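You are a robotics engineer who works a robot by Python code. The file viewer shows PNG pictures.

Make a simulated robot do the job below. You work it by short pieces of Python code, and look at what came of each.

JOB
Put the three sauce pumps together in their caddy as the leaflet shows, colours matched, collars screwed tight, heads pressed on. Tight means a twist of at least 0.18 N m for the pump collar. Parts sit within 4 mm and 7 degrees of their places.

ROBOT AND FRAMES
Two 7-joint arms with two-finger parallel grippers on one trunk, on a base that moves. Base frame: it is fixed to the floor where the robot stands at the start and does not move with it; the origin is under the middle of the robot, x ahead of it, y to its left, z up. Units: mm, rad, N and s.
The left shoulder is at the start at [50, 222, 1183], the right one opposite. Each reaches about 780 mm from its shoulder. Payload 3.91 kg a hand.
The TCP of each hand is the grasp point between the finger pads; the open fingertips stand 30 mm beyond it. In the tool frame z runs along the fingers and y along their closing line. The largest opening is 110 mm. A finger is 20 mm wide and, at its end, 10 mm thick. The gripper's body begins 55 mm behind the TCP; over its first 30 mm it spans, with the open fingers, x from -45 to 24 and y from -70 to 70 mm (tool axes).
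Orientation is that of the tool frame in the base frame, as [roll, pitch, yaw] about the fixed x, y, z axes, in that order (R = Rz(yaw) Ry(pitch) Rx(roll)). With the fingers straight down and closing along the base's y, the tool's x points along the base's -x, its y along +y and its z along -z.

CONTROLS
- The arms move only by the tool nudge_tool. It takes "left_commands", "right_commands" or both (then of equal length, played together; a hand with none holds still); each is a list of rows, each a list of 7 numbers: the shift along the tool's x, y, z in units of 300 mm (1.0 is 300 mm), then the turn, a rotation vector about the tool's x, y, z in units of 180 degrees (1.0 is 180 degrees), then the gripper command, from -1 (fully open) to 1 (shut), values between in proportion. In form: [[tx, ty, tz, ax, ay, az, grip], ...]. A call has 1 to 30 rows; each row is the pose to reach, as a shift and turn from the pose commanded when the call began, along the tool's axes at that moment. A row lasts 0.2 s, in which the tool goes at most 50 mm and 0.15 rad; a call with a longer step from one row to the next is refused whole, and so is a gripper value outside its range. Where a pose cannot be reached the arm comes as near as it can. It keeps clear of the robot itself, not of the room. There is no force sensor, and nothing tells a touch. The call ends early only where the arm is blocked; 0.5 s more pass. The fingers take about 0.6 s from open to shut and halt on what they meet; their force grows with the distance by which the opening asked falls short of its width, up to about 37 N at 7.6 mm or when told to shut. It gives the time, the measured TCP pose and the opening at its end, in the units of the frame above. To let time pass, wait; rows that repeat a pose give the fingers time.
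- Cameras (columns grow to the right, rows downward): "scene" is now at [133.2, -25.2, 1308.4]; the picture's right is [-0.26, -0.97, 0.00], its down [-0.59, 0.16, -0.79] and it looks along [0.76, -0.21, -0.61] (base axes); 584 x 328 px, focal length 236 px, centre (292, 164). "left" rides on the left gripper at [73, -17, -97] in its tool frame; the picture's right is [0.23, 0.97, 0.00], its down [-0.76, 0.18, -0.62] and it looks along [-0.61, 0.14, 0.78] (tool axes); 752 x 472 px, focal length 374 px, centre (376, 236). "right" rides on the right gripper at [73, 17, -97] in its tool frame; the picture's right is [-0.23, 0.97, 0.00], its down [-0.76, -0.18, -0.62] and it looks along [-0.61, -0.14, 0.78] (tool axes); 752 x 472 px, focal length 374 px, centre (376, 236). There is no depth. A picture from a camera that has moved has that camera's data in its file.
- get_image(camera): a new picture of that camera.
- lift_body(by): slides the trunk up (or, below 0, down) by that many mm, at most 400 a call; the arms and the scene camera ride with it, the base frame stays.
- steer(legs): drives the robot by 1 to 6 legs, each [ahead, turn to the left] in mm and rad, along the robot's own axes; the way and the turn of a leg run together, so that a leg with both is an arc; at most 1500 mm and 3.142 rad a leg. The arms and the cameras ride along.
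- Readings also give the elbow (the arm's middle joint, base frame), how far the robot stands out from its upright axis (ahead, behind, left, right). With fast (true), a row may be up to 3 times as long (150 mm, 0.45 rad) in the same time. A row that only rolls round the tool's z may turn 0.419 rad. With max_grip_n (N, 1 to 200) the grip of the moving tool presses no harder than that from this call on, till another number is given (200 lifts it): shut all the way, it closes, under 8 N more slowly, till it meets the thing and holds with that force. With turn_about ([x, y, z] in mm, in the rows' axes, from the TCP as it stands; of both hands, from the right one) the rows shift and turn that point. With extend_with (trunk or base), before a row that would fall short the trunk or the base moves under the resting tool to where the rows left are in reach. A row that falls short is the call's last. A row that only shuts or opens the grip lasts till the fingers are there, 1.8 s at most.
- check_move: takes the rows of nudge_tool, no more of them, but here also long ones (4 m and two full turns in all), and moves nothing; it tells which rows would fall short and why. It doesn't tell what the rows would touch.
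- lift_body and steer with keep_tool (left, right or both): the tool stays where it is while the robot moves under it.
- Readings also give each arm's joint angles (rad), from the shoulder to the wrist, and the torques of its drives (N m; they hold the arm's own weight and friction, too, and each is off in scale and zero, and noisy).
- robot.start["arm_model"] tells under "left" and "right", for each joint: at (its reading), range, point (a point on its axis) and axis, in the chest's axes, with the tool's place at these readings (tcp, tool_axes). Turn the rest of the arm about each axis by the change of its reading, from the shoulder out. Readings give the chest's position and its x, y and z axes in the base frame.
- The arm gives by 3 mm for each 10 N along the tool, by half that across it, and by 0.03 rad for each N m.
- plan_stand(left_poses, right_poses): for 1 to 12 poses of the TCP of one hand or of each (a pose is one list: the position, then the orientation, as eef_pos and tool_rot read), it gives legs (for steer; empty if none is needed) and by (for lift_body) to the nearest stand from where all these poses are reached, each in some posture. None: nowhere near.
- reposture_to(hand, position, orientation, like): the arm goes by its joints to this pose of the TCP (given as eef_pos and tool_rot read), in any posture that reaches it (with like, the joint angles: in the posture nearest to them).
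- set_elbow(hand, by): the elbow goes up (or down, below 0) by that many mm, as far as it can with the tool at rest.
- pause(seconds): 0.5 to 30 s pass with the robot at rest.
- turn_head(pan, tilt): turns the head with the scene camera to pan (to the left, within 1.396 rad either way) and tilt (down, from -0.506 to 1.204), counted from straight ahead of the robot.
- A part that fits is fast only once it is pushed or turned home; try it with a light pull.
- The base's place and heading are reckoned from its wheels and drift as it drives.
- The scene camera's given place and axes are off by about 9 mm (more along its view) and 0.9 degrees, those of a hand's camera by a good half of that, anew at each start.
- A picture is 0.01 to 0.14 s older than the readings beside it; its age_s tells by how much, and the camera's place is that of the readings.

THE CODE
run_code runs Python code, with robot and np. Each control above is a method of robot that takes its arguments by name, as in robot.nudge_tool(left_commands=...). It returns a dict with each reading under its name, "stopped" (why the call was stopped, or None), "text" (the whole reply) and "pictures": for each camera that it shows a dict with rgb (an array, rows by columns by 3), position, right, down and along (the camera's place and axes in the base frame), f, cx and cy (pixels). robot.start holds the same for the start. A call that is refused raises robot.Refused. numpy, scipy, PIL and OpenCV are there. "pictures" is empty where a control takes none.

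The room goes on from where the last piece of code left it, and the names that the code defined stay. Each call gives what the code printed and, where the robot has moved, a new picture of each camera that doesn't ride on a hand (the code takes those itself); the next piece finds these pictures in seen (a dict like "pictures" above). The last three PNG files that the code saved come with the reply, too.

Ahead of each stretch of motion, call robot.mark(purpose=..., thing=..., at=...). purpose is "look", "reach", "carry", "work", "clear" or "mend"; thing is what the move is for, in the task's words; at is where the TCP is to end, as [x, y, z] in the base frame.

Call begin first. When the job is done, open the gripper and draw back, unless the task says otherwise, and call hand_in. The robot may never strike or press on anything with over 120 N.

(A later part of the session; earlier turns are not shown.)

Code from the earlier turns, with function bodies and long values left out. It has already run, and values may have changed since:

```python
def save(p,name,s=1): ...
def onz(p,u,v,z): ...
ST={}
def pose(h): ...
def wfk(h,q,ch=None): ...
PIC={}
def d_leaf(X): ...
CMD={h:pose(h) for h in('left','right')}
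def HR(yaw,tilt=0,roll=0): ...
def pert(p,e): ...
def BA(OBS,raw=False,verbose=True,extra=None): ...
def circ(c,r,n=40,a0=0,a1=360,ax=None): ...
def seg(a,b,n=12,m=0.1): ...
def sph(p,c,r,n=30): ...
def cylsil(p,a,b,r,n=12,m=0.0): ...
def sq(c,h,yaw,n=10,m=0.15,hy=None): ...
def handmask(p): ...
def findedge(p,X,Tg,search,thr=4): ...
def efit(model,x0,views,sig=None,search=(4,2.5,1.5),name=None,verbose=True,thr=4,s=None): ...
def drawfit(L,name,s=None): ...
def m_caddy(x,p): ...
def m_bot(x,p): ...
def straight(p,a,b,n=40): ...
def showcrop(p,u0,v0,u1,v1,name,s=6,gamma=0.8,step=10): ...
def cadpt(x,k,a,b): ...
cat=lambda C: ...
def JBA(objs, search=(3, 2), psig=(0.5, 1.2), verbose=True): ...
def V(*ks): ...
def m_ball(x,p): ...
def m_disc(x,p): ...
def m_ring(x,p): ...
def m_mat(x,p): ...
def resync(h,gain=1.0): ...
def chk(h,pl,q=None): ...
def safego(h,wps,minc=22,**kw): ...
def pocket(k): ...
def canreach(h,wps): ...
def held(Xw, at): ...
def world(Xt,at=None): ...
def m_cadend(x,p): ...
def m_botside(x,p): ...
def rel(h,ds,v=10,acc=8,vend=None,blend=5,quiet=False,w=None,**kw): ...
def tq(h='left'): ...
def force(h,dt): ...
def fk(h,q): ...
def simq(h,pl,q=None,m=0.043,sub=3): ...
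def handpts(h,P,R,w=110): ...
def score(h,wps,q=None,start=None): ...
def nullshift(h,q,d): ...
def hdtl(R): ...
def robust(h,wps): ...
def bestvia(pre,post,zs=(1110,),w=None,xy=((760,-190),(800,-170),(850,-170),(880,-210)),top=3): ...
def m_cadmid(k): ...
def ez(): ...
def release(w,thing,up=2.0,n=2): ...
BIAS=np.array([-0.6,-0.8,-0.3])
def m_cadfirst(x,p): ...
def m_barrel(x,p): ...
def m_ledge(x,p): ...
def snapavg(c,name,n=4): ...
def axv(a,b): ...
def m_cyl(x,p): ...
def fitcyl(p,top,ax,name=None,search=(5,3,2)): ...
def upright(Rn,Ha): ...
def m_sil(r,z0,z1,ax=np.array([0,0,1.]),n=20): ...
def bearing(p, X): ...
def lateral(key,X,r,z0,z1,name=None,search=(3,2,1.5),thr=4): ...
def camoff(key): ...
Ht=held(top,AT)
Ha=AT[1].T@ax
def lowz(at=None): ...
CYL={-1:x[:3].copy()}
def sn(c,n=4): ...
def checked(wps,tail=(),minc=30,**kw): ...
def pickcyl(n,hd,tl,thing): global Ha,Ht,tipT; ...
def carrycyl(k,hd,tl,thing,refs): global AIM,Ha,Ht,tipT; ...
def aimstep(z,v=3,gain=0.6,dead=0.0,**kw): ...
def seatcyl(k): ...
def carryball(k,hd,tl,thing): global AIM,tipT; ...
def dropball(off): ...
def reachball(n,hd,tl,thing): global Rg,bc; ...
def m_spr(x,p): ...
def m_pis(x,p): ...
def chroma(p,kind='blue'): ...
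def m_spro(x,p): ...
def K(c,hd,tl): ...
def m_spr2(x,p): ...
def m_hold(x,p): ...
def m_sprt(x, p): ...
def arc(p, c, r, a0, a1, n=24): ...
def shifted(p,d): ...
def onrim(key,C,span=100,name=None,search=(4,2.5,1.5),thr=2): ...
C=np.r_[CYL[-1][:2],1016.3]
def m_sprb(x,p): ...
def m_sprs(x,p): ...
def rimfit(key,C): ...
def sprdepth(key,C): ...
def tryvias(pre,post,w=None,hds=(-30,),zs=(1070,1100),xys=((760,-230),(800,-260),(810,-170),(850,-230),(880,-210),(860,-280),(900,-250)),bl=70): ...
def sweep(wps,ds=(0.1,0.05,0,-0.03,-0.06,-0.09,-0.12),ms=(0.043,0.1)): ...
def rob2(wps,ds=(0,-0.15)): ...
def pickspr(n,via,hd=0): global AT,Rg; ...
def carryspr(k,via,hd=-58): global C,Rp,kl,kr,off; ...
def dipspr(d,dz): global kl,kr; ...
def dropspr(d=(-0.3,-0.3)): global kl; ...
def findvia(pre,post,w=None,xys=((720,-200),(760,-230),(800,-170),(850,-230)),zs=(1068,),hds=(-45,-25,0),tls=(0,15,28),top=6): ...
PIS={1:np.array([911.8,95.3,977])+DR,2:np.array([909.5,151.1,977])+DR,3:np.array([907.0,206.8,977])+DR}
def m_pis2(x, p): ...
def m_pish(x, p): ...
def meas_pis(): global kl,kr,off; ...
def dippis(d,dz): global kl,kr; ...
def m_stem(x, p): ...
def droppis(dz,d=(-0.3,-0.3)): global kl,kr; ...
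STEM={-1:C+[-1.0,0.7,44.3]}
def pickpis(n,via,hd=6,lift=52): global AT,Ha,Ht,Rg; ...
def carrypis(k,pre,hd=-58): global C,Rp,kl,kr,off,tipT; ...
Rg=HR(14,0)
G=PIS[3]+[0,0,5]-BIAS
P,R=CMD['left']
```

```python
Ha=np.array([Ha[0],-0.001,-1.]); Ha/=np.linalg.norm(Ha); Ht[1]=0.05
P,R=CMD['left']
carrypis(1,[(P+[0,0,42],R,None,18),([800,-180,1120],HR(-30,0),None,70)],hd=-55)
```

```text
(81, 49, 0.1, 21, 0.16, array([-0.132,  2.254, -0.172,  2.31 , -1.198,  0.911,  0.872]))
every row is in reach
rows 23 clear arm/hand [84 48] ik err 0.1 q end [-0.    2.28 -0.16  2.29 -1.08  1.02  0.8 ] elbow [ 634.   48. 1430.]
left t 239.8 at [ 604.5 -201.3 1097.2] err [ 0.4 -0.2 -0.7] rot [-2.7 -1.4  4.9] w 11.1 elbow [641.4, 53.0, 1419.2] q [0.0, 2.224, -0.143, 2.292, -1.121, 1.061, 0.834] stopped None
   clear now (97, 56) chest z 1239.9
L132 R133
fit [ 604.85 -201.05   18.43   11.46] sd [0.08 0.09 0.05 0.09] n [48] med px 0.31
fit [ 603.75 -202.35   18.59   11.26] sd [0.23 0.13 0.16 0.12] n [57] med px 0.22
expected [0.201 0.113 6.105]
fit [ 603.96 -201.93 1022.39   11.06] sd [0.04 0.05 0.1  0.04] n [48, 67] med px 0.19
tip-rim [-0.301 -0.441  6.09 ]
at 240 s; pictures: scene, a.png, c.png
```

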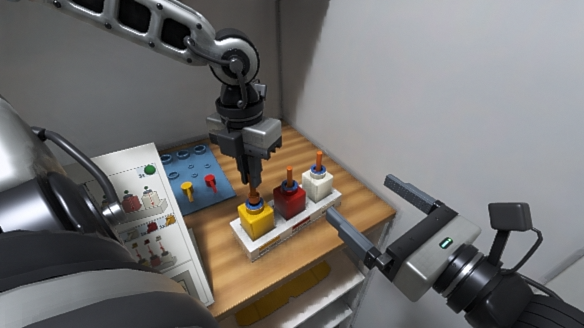

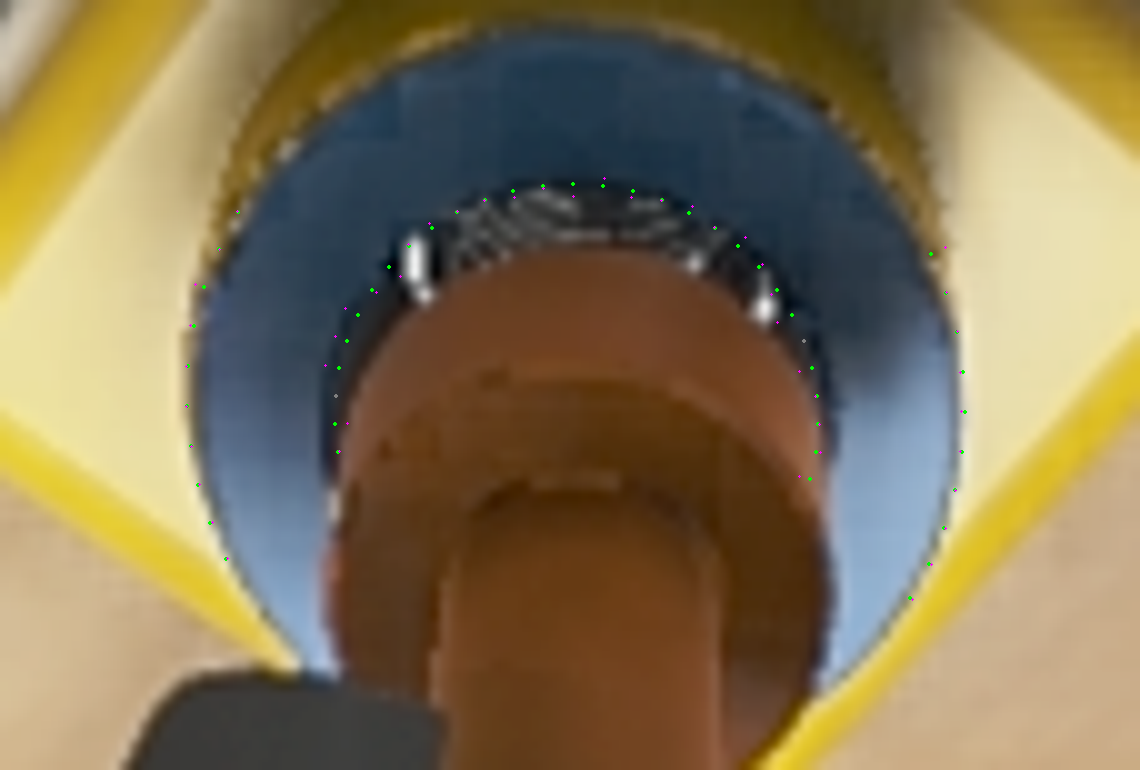

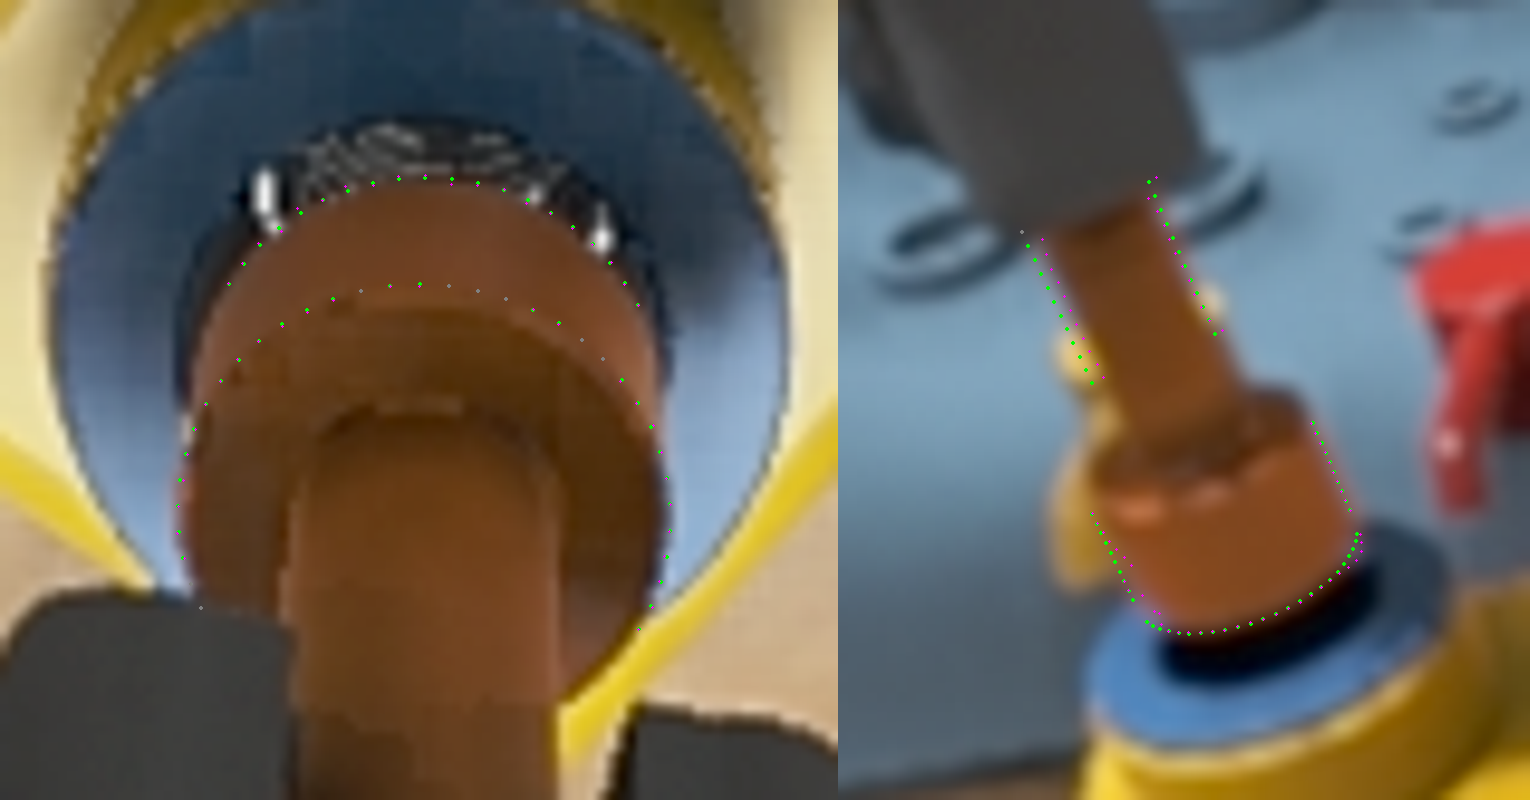

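```python
dippis([0.0,0.45],10.5)
```

```text
left t 240.9 at [ 604.  -201.  1085.4] err [-0.1 -0.3 -2. ] rot [-4.8 -0.2  6.9] w 11.1 elbow [644.7, 47.3, 1418.4] q [-0.03, 2.215, -0.154, 2.299, -1.157, 1.03, 0.852] stopped None
L134 R135 moved [ -0.5   0.3 -11.8]
at 241 s; pictures: scene, c.png
```

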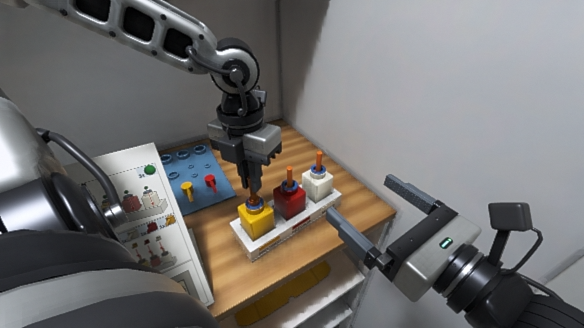

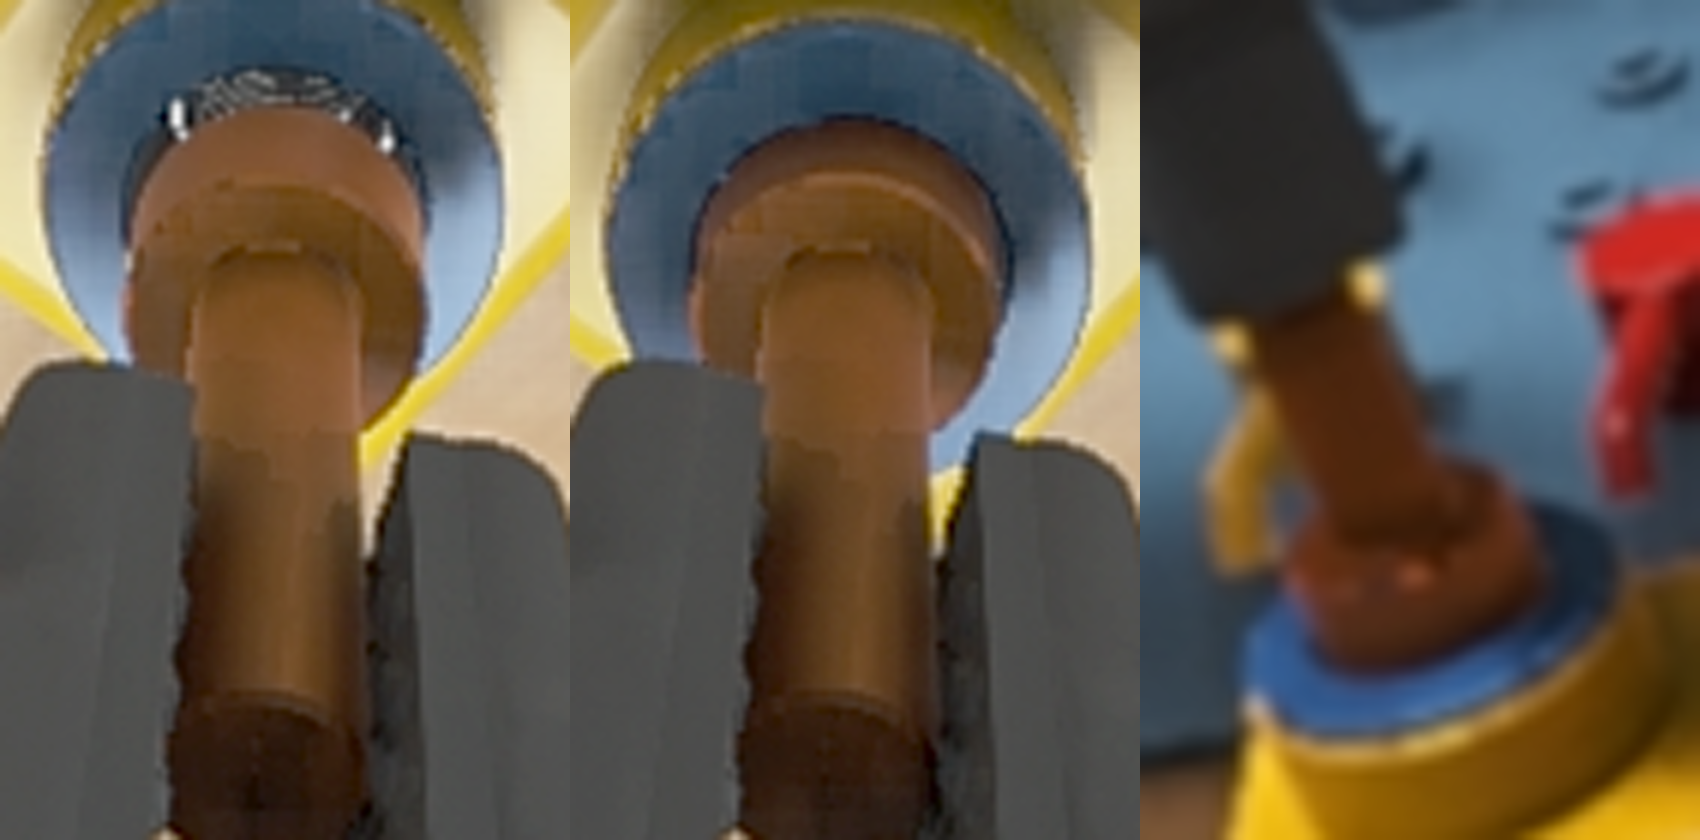

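```python
droppis(20.5,(-0.1,-0.1))
print([k for k in PIC][:40])
```

```text
left t 242.0 at [ 604.6 -201.6 1066.4] err [ 0.6 -0.8 -0.5] rot [-3.5 -2.   6.9] w 11.1 elbow [651.8, 35.7, 1411.2] q [-0.094, 2.201, -0.161, 2.307, -1.222, 0.976, 0.888] stopped None
ez -0.4950743198548935
L137 R138
fit [ 604.88 -202.29   18.46   11.58] sd [0.11 0.13 0.08 0.13] n [48] med px 0.39
fit [ 603.38 -200.38 1061.1    -4.29    4.47] sd [0.18 0.19 0.35 6.55 6.53] n [54] med px 0.17
stem top - rim [-0.88   1.102 44.803] held at [-0.082  0.034 45.205]
['R_a', 'L_a', 'scene_1', 'left_1', 'right_1', 'L2', 'R2', 'S2', 'L3', 'S3', 'R3', 'L4', 'S4', 'R4', 'L5', 'S5', 'R5', 'L6', 'R6', 'S6', 'L7', 'L8', 'L9', 'R9', 'S9', 'L10', 'R10', 'S10', 'L11', 'R11', 'S11', 'L12', 'L13', 'L14', 'L15', 'R15', 'S15', 'R16', 'L16', 'L17']
at 243 s; pictures: scene, c.png, a.png
```

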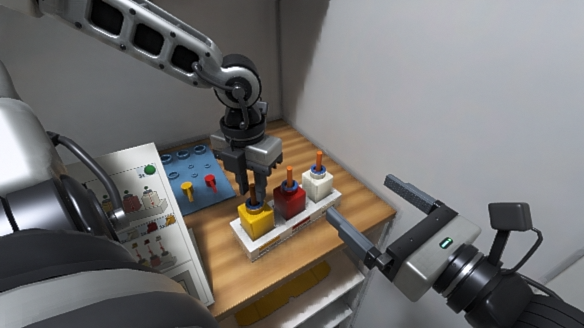

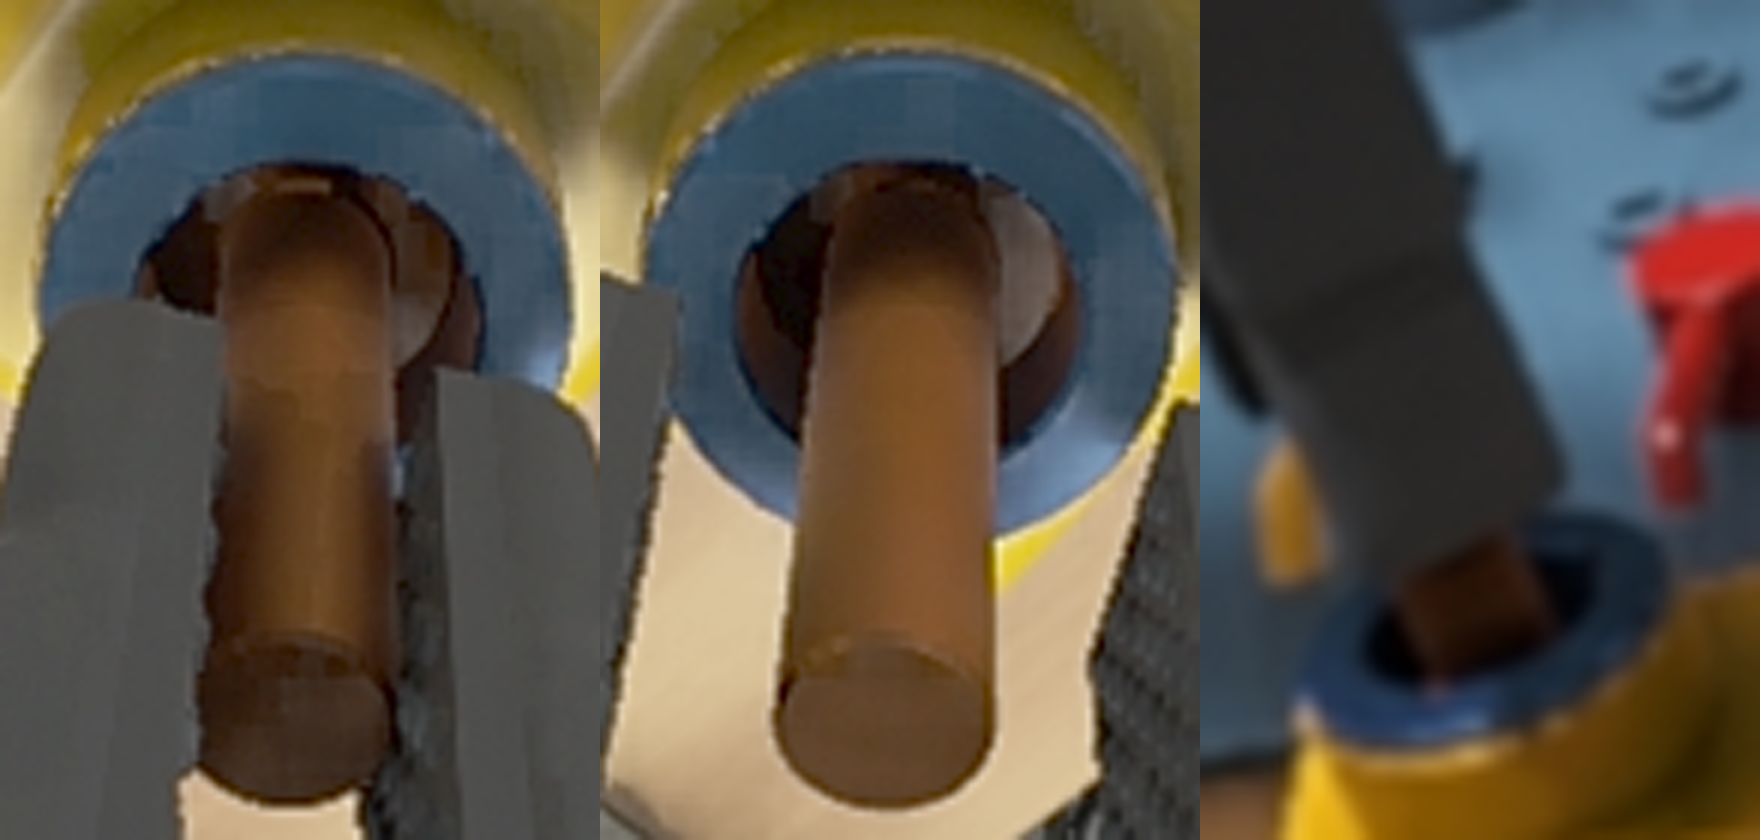

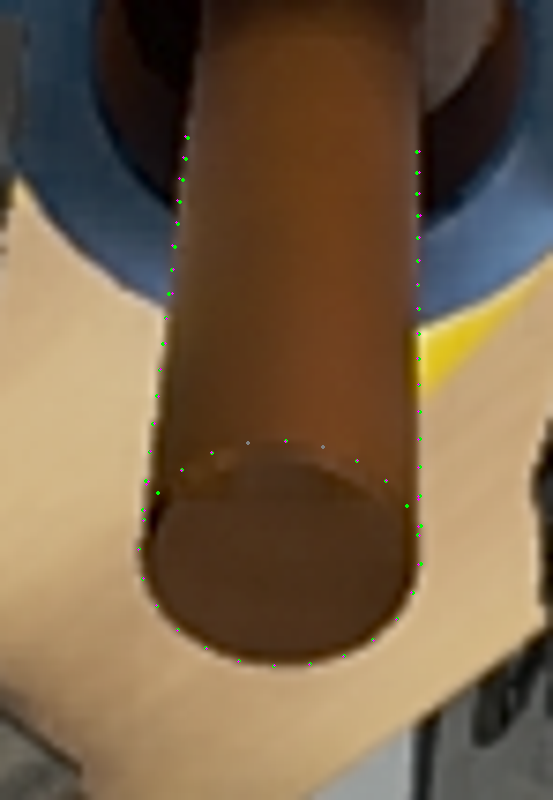

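```python
STEM[1]=C+[-0.6,0.8,44.5]
save(PIC['L_a'],'a.png',2); save(PIC['R_a'],'b.png',2); save(PIC['R2'],'c.png',2)
```

```text
at 243 s; pictures: a.png, b.png, c.png
```

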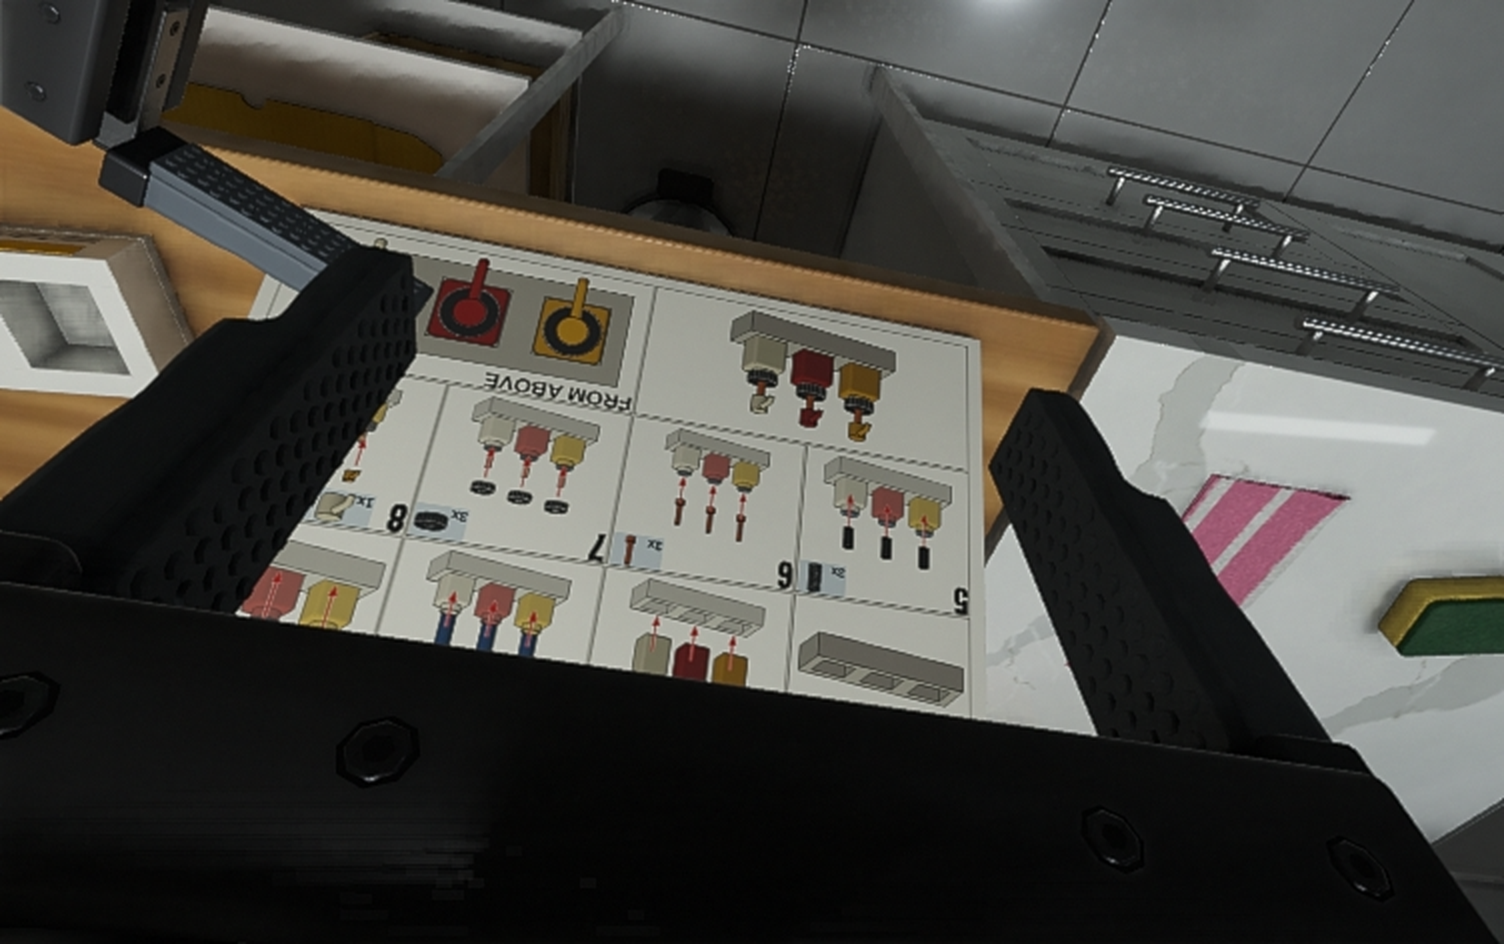

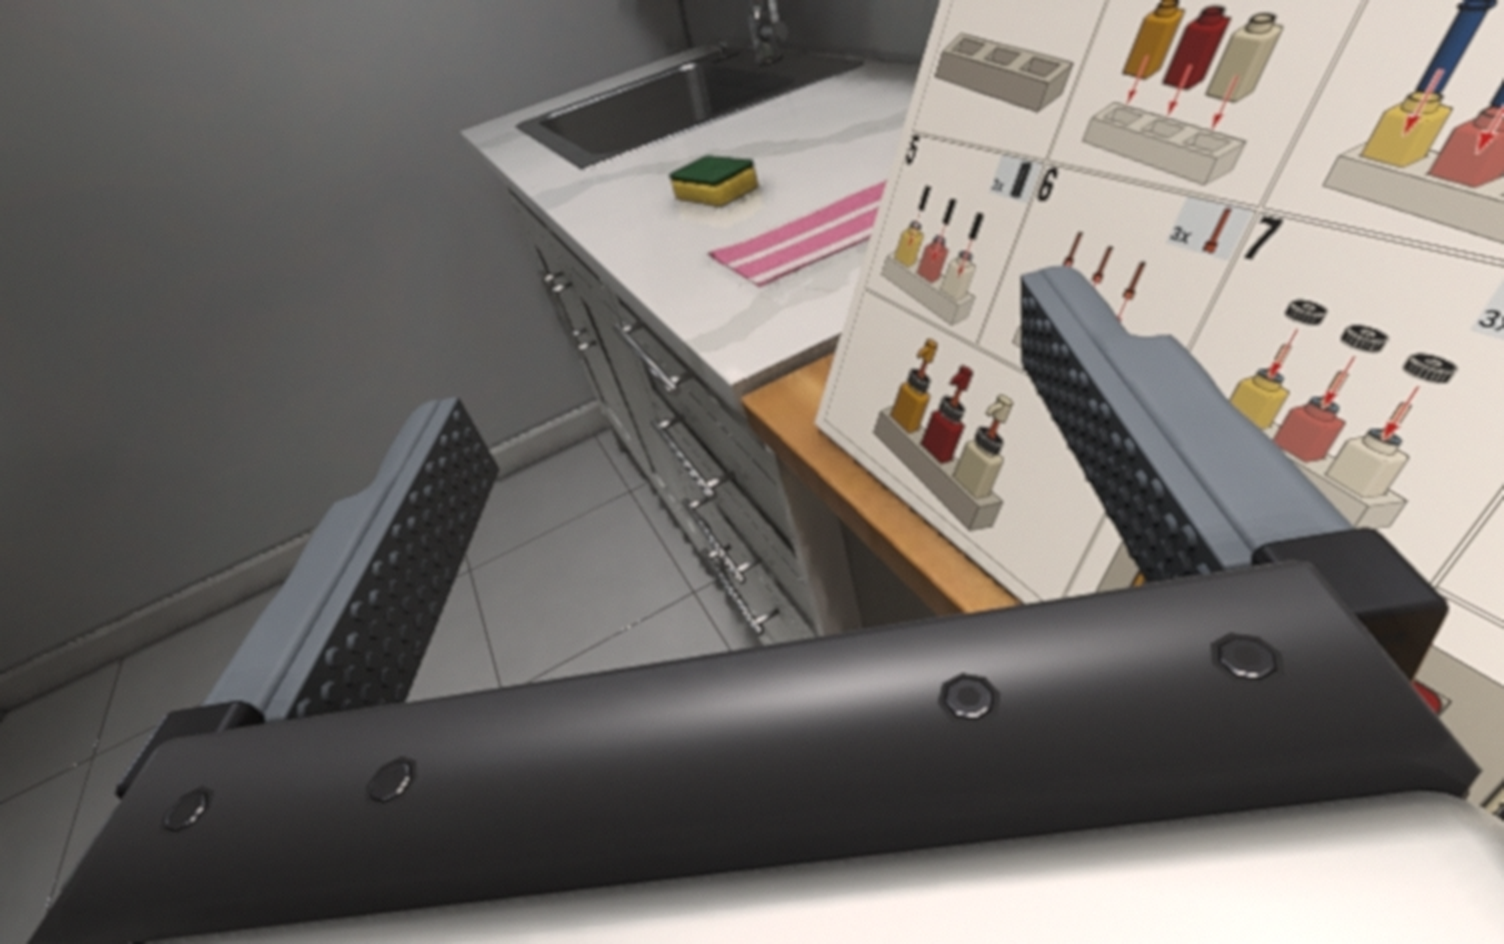

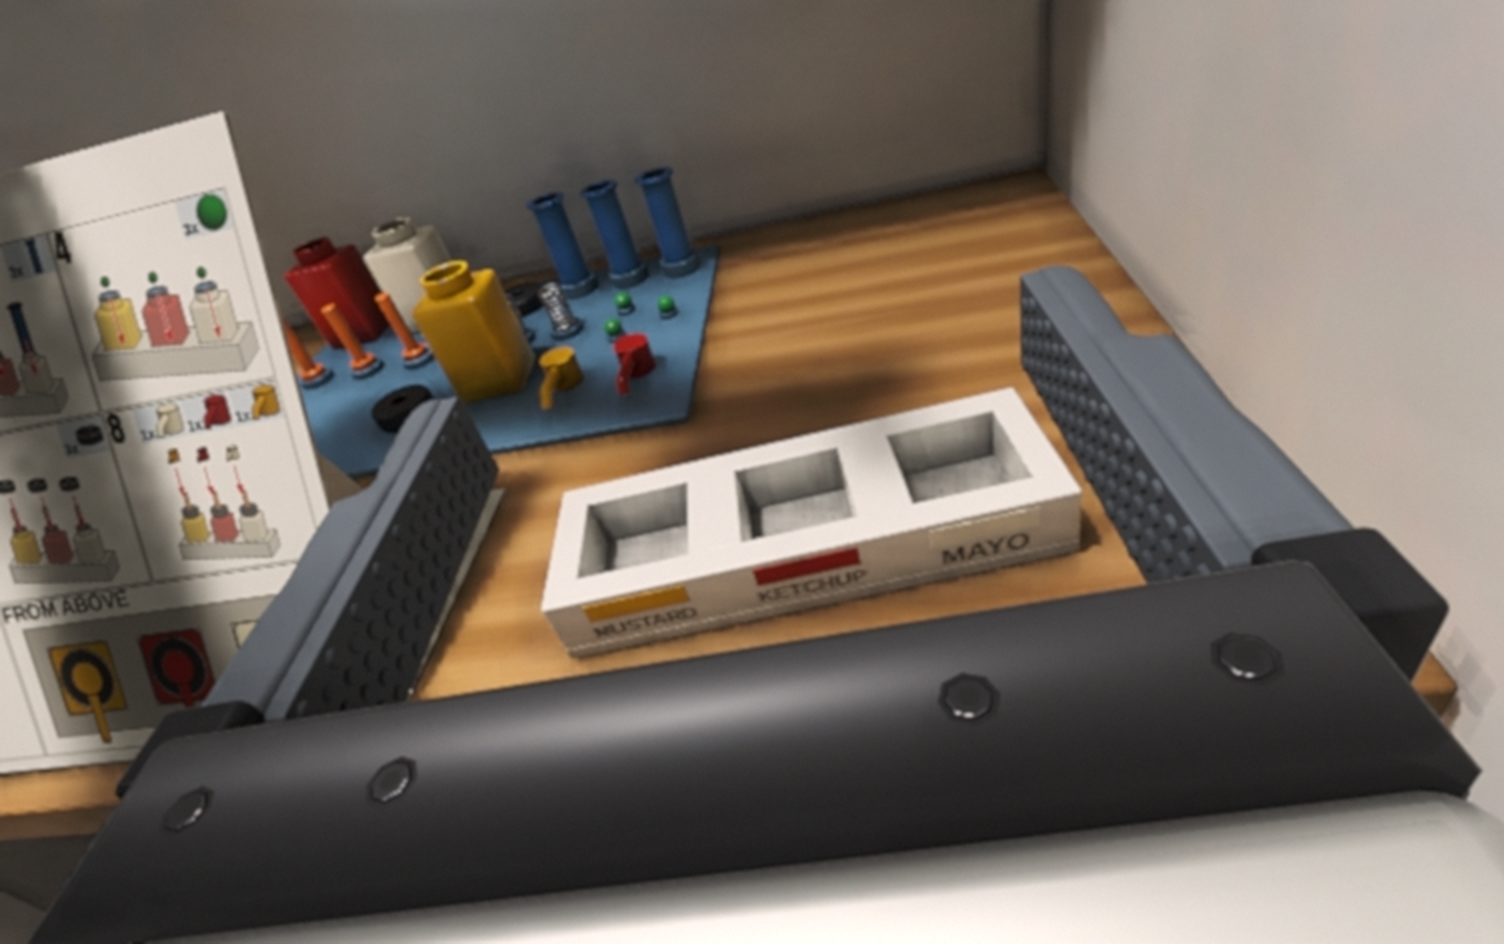

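```python
hp=handpts('left',np.zeros(3),np.eye(3),60); print(len(hp)); print(hp.round().tolist())
p=V('R79')[0]
for uv in ((787/1.5,131/1.5),(850/1.5,215/1.5),(877/1.5,250/1.5),(1092/1.5,516/1.5)): print('wall foot (right cam)',onz(p,*uv,904))
p=V('S80')[0]
for uv in ((283,120),(340,166),(398,209)): print('wall foot (head)',onz(p,*uv,904))
print('shoulder',wfk('left',ST['left_joint angles'])[2].round())
save(PIC['R138'],'a.png',2); save(PIC[sn('scene')],'b.png',3)
```

```text
16
[[-10.0, -40.0, 30.0], [-10.0, 40.0, 30.0], [10.0, -40.0, 30.0], [10.0, 40.0, 30.0], [-45.0, -70.0, -55.0], [-45.0, -70.0, -85.0], [-45.0, 70.0, -55.0], [-45.0, 70.0, -85.0], [24.0, -70.0, -55.0], [24.0, -70.0, -85.0], [24.0, 70.0, -55.0], [24.0, 70.0, -85.0], [100.0, -37.0, -90.0], [100.0, -37.0, -130.0], [100.0, 3.0, -90.0], [100.0, 3.0, -130.0]]
wall foot (right cam) [1094.154 -509.541  904.   ]
wall foot (right cam) [ 847.892 -517.857  904.   ]
wall foot (right cam) [ 779.18  -520.717  904.   ]
wall foot (right cam) [ 509.134 -535.969  904.   ]
wall foot (head) [1095.828 -504.597  904.   ]
wall foot (head) [ 727.219 -522.915  904.   ]
wall foot (head) [ 513.315 -543.81   904.   ]
shoulder [[ 349.  -28. 1240.]
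 [ 409.   -7. 1240.]
 [ 479.   11. 1293.]
 [ 650.   36. 1411.]
 [ 646.  -46. 1365.]
 [ 602. -202. 1255.]
 [ 602. -202. 1200.]]
at 243 s; pictures: a.png, b.png
```

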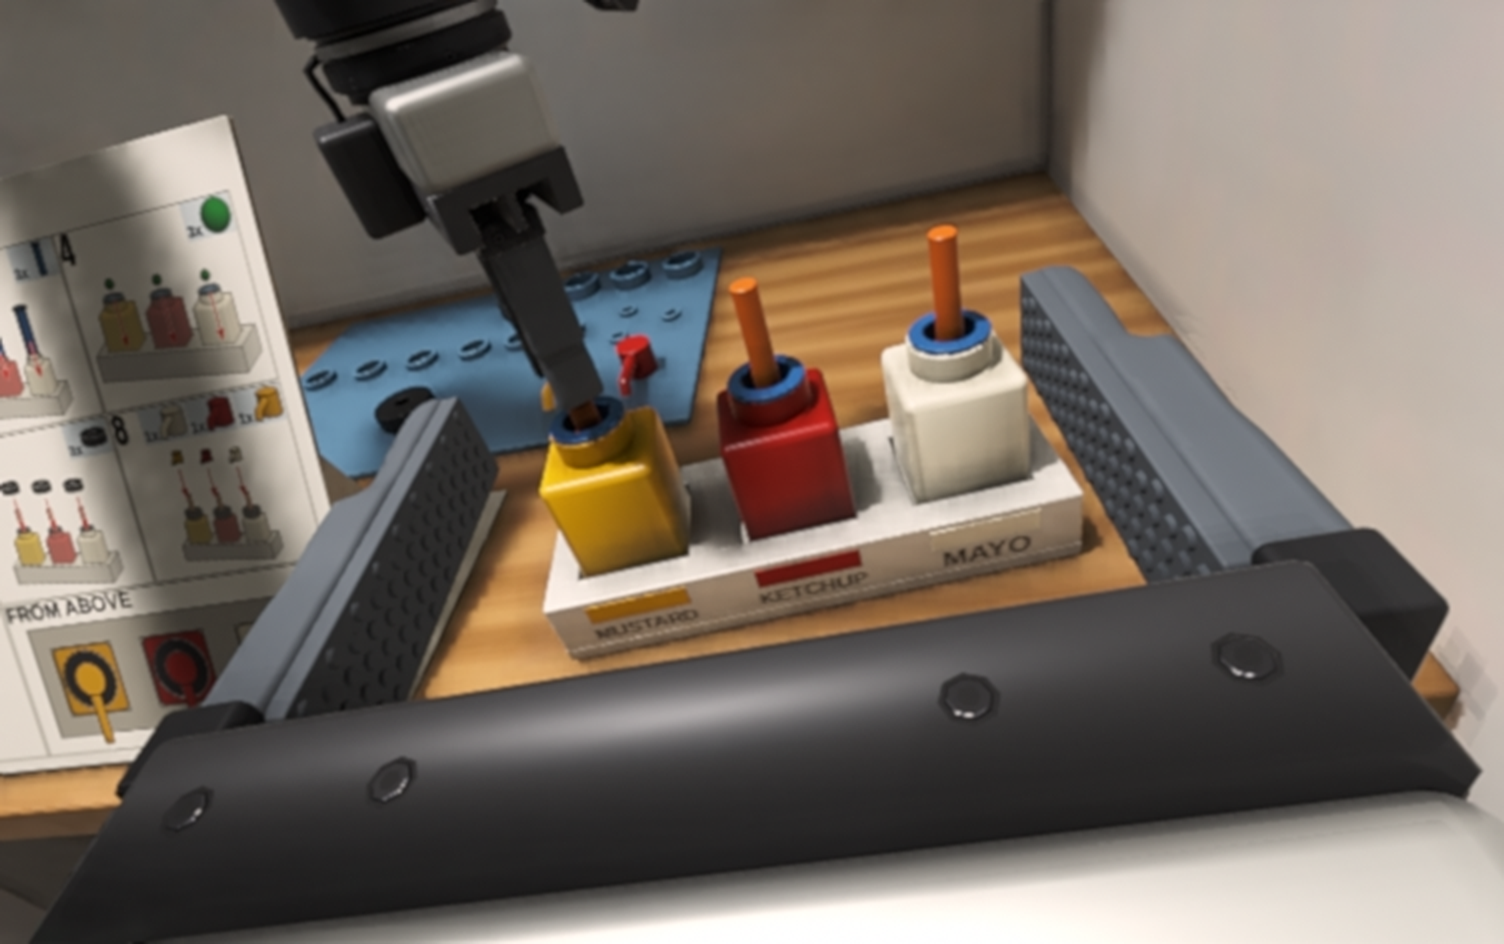

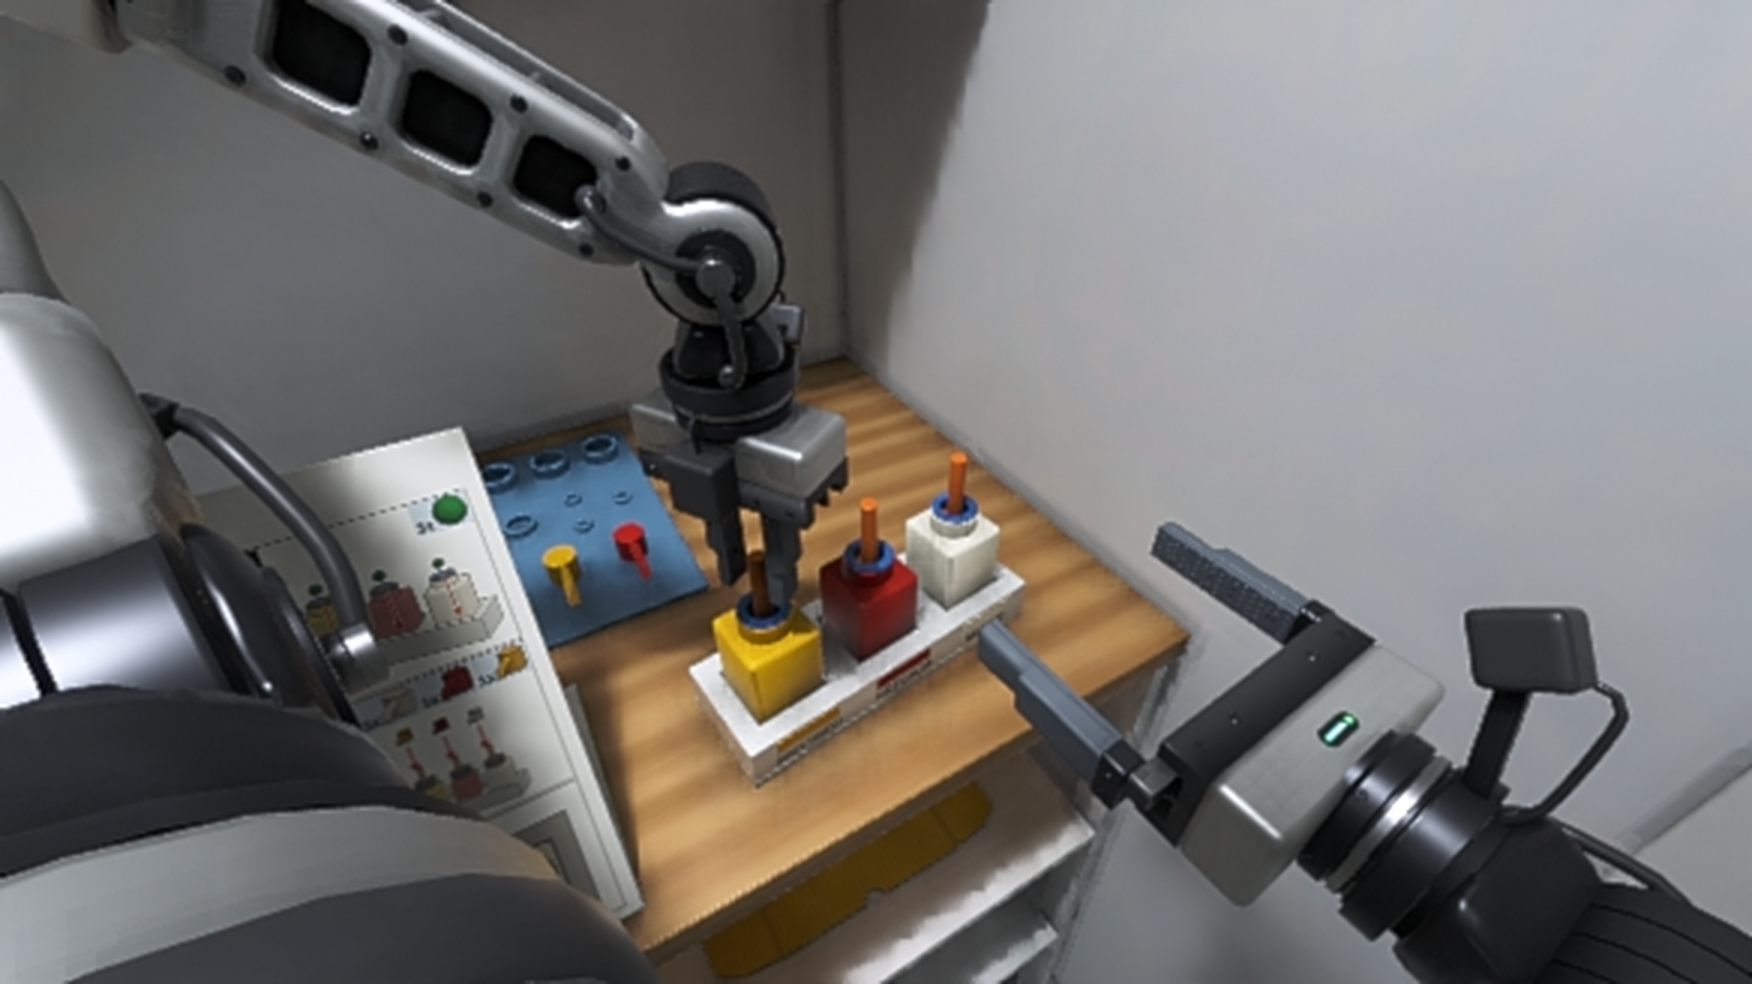

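```python
COL={'F':np.array([812.6,59.9,924]),'L':np.array([805.9,204.0,924]),'B':np.array([991.0,14.0,924])}
P,R=CMD['left']; q=np.array(ST['left_joint angles'])
for hd in range(70,-290,-20):
    hp=handpts('left',np.r_[CYL[1][:2],1034],HR(hd),64); print(hd,round(d_leaf(hp).min()),end=' | ')
print()
for n,hd,tl in (('F',0,0),('L',10,0),('B',0,0),('B',0,6),('B',0,10),('B',0,14)):
    Rg=HR(hd,tl); G=COL[n]-[0,0,8]-Rg@[0,0,22.5]
    print(n,hd,tl,G.round())
    via=findvia([(P+[0,0,52],R,28,12)],[(G+[0,-10,75],Rg,64,30),(G+[0,0,30],Rg,64),(G,Rg)],50,xys=((760,-200),(800,-170),(850,-150),(850,-100)),zs=(1085,),hds=(-40,-20,0),tls=(0,15),top=2)
```

```text
70 36 | 50 30 | 30 51 | 10 55 | -10 64 | -30 47 | -50 50 | -70 66 | -90 92 | -110 82 | -130 58 | -150 46 | -170 53 | -190 59 | -210 56 | -230 67 | -250 65 | -270 39 | 
F 0 0 [813.  60. 938.]
(59, 53, 0.1, 17, (760, -200), 1085, -40, 0, array([ 0.46,  2.07, -1.53,  1.67, -0.93,  0.64,  0.51]), array([ 647.,  134., 1353.]))
(54, 51, 0.1, 17, (760, -200), 1085, -40, 15, array([ 0.52,  2.07, -1.55,  1.67, -0.97,  0.66,  0.53]), array([ 645.,  140., 1349.]))
L 10 0 [806. 204. 938.]
(41, 48, 0.1, 21, (850, -150), 1085, -40, 0, array([ 0.83,  2.18, -2.01,  1.46, -0.74,  0.7 ,  0.17]), array([ 609.,  191., 1339.]))
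(39, 50, 0.1, 20, (800, -170), 1085, -40, 0, array([ 0.86,  2.19, -2.01,  1.46, -0.78,  0.71,  0.2 ]), array([ 607.,  194., 1337.]))
B 0 0 [991.  14. 938.]
(-44, 30, 22.3, 19, (850, -100), 1085, 0, 0, array([ 0.32,  1.28,  0.06,  0.48, -2.04,  1.53,  0.15]), array([ 694.,   43., 1165.]))
(-43, 33, 23.6, 18, (850, -100), 1085, -20, 0, array([ 0.32,  1.3 , -0.03,  0.48, -1.96,  1.52,  0.17]), array([ 695.,   44., 1169.]))
B 0 6 [989.  14. 938.]
(3, 35, 0.1, 19, (850, -100), 1085, -40, 15, array([ 0.31,  1.49, -0.76,  0.6 , -1.27,  1.16,  0.27]), array([ 697.,   66., 1209.]))
(2, 30, 0.2, 17, (850, -100), 1085, -20, 15, array([ 0.28,  1.49, -0.72,  0.6 , -1.28,  1.16,  0.27]), array([ 697.,   66., 1208.]))
B 0 10 [987.  14. 938.]
(28, 33, 0.1, 17, (850, -100), 1085, -20, 0, array([ 0.19,  1.6 , -0.87,  0.78, -1.09,  0.97,  0.34]), array([ 695.,   77., 1237.]))
(29, 53, 0.1, 18, (760, -200), 1085, -40, 0, array([ 0.13,  1.6 , -0.81,  0.78, -1.08,  0.97,  0.33]), array([ 696.,   77., 1237.]))
B 0 14 [986.  14. 938.]
(45, 49, 0.1, 18, (850, -150), 1085, -40, 0, array([ 0.17,  1.68, -0.97,  0.91, -1.03,  0.82,  0.4 ]), array([ 693.,   82., 1257.]))
(44, 53, 0.1, 18, (760, -200), 1085, -40, 0, array([ 0.18,  1.68, -0.98,  0.91, -1.03,  0.82,  0.4 ]), array([ 693.,   83., 1256.]))
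at 243 s; pictures: none, as the robot has not moved
```

```python
ks='S139' if 'S139' in PIC else sn('scene')
for k,klk in ((-1,'L117'),(0,'L127')):
    C=np.r_[CYL[k][:2],1016.3]
    pr_=onrim('R138',C); pl_=onrim(klk,C,span=70)
    x=efit(m_stem,[*STEM[k],0,0],[pl_,pr_],[2,2,3,20,20],search=(4,2.5,1.5),thr=2,name='f%d.png'%(k+1)); print(k,'stem top - rim',x[:3]-C)
```

```text
fit [ 633.72 -371.85   18.27   11.32] sd [0.19 0.08 0.13 0.1 ] n [56] med px 0.12
fit [ 633.08 -373.7    18.35   11.58] sd [0.12 0.13 0.07 0.13] n [46] med px 0.21
fit [ 632.99 -372.89 1062.8    -6.81   12.31] sd [0.06 0.06 0.09 4.26 4.15] n [54, 56] med px 0.33
-1 stem top - rim [-0.183 -0.142 46.504]
fit [ 616.48 -287.44   18.65   11.26] sd [0.23 0.11 0.16 0.13] n [60] med px 0.29
fit [ 618.26 -288.16   18.41   11.91] sd [0.12 0.13 0.07 0.14] n [47] med px 0.3
fit [ 617.97 -289.3  1062.66   -0.75    8.35] sd [0.06 0.06 0.09 3.9  3.78] n [56, 56] med px 0.3
0 stem top - rim [ 0.237 -0.466 46.362]
at 243 s; pictures: f0.png, f1.png
```

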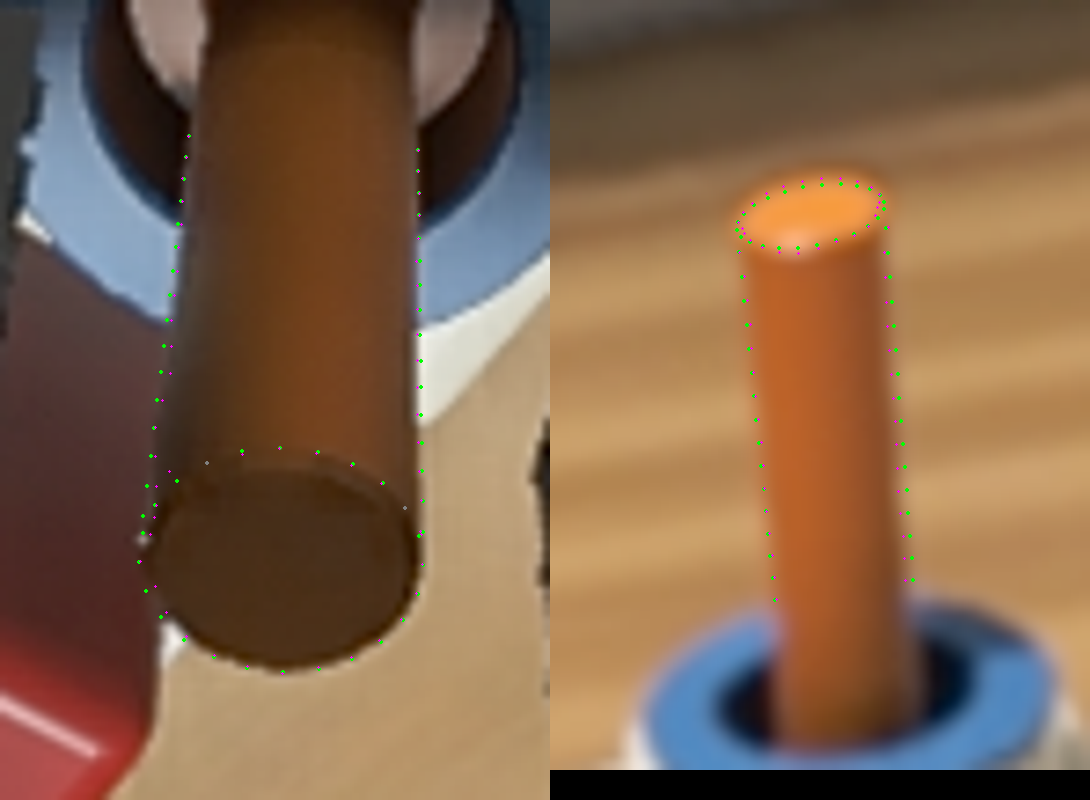

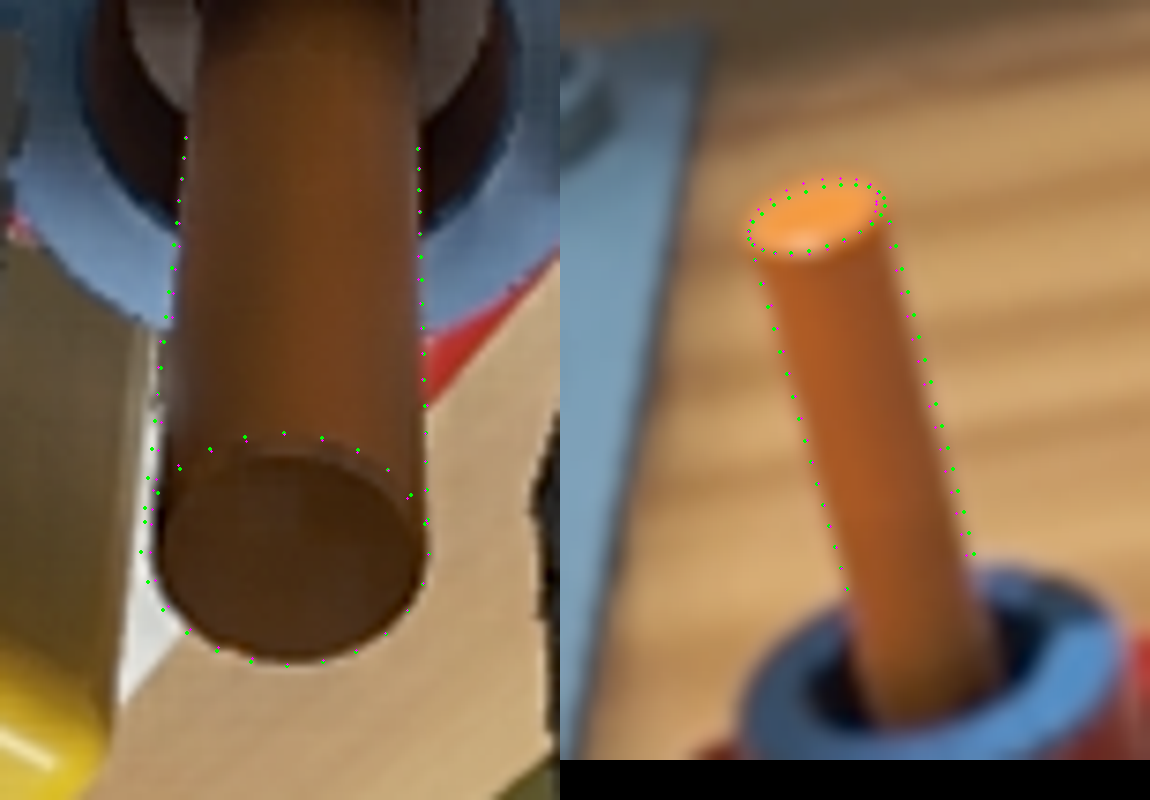

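```python
for k in (-1,0,1): STEM[k]=np.r_[CYL[k][:2],1062.7]
P,R=CMD['left']; Rg=HR(10,0); G=np.r_[COL['L'][:2],939.4]-[-0.7,0.2,-0.7]
robot.mark(purpose='reach',thing='pump collar',at=G.tolist())
wps=[(P+[0,0,52],R,28,12),([850,-150,1085],HR(-40,0),50,70),(G+[8,-14,85],Rg,64,30),(G+[0,0,28],Rg,64)]
sweep(wps+[(G,Rg)],ds=(0,-0.06,-0.12,-0.2),ms=(0.043,))
checked(wps,[(G,Rg)])
k=sn('left'); save(PIC[k],'left.png',2); print(k)
x=efit(m_ring,[*COL['L'],24.05,7.1],V(k),[4,4,.3,.1,.1],search=(8,4,2),thr=2,name='c.png'); print('in hand',held(x[:3],pose('left')))
```

```text
0.043 0 start elbow [ 650.   36. 1411.] q2 2.21 clear [44 48] min q2 2.03 end [ 0.83  2.19 -2.    1.46 -0.74  0.7   0.18] [ 609.  191. 1340.]
0.043 -0.06 start elbow [ 655.   40. 1403.] q2 2.17 clear [43 48] min q2 2.02 end [ 0.84  2.19 -2.01  1.46 -0.76  0.71  0.19] [ 608.  193. 1339.]
0.043 -0.12 start elbow [ 660.   44. 1394.] q2 2.13 clear [43 48] min q2 2.00 end [ 0.86  2.19 -2.01  1.46 -0.78  0.72  0.2 ] [ 606.  194. 1338.]
0.043 -0.2 start elbow [ 666.   49. 1382.] q2 2.08 clear [41 48] min q2 1.98 end [ 0.88  2.2  -2.01  1.46 -0.8   0.73  0.21] [ 605.  197. 1336.]
(43, 48, 0.1, 21, 0.19, array([ 0.829,  2.187, -2.004,  1.46 , -0.741,  0.705,  0.176]))
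every row is in reach
rows 21 clear arm/hand [56 47] ik err 0.1 q end [ 0.78  2.25 -1.93  1.49 -0.75  0.76  0.18] elbow [ 598.  192. 1357.]
left t 247.5 at [806.5 203.9 966.6] err [-0.1  0.1 -1.5] rot [-4.6 -5.9  1.5] w 64.0 elbow [599.7, 191.3, 1358.8] q [0.777, 2.251, -1.937, 1.501, -0.73, 0.737, 0.168] stopped None
   clear now (57, 147) chest z 1240.4
L140
fit [806.62 203.75 924.1   24.07   7.24] sd [0.14 0.07 0.27 0.06 0.04] n [49] med px 0.19
in hand [-0.121 -0.067 42.504]
at 248 s; pictures: scene, left.png, c.png
```

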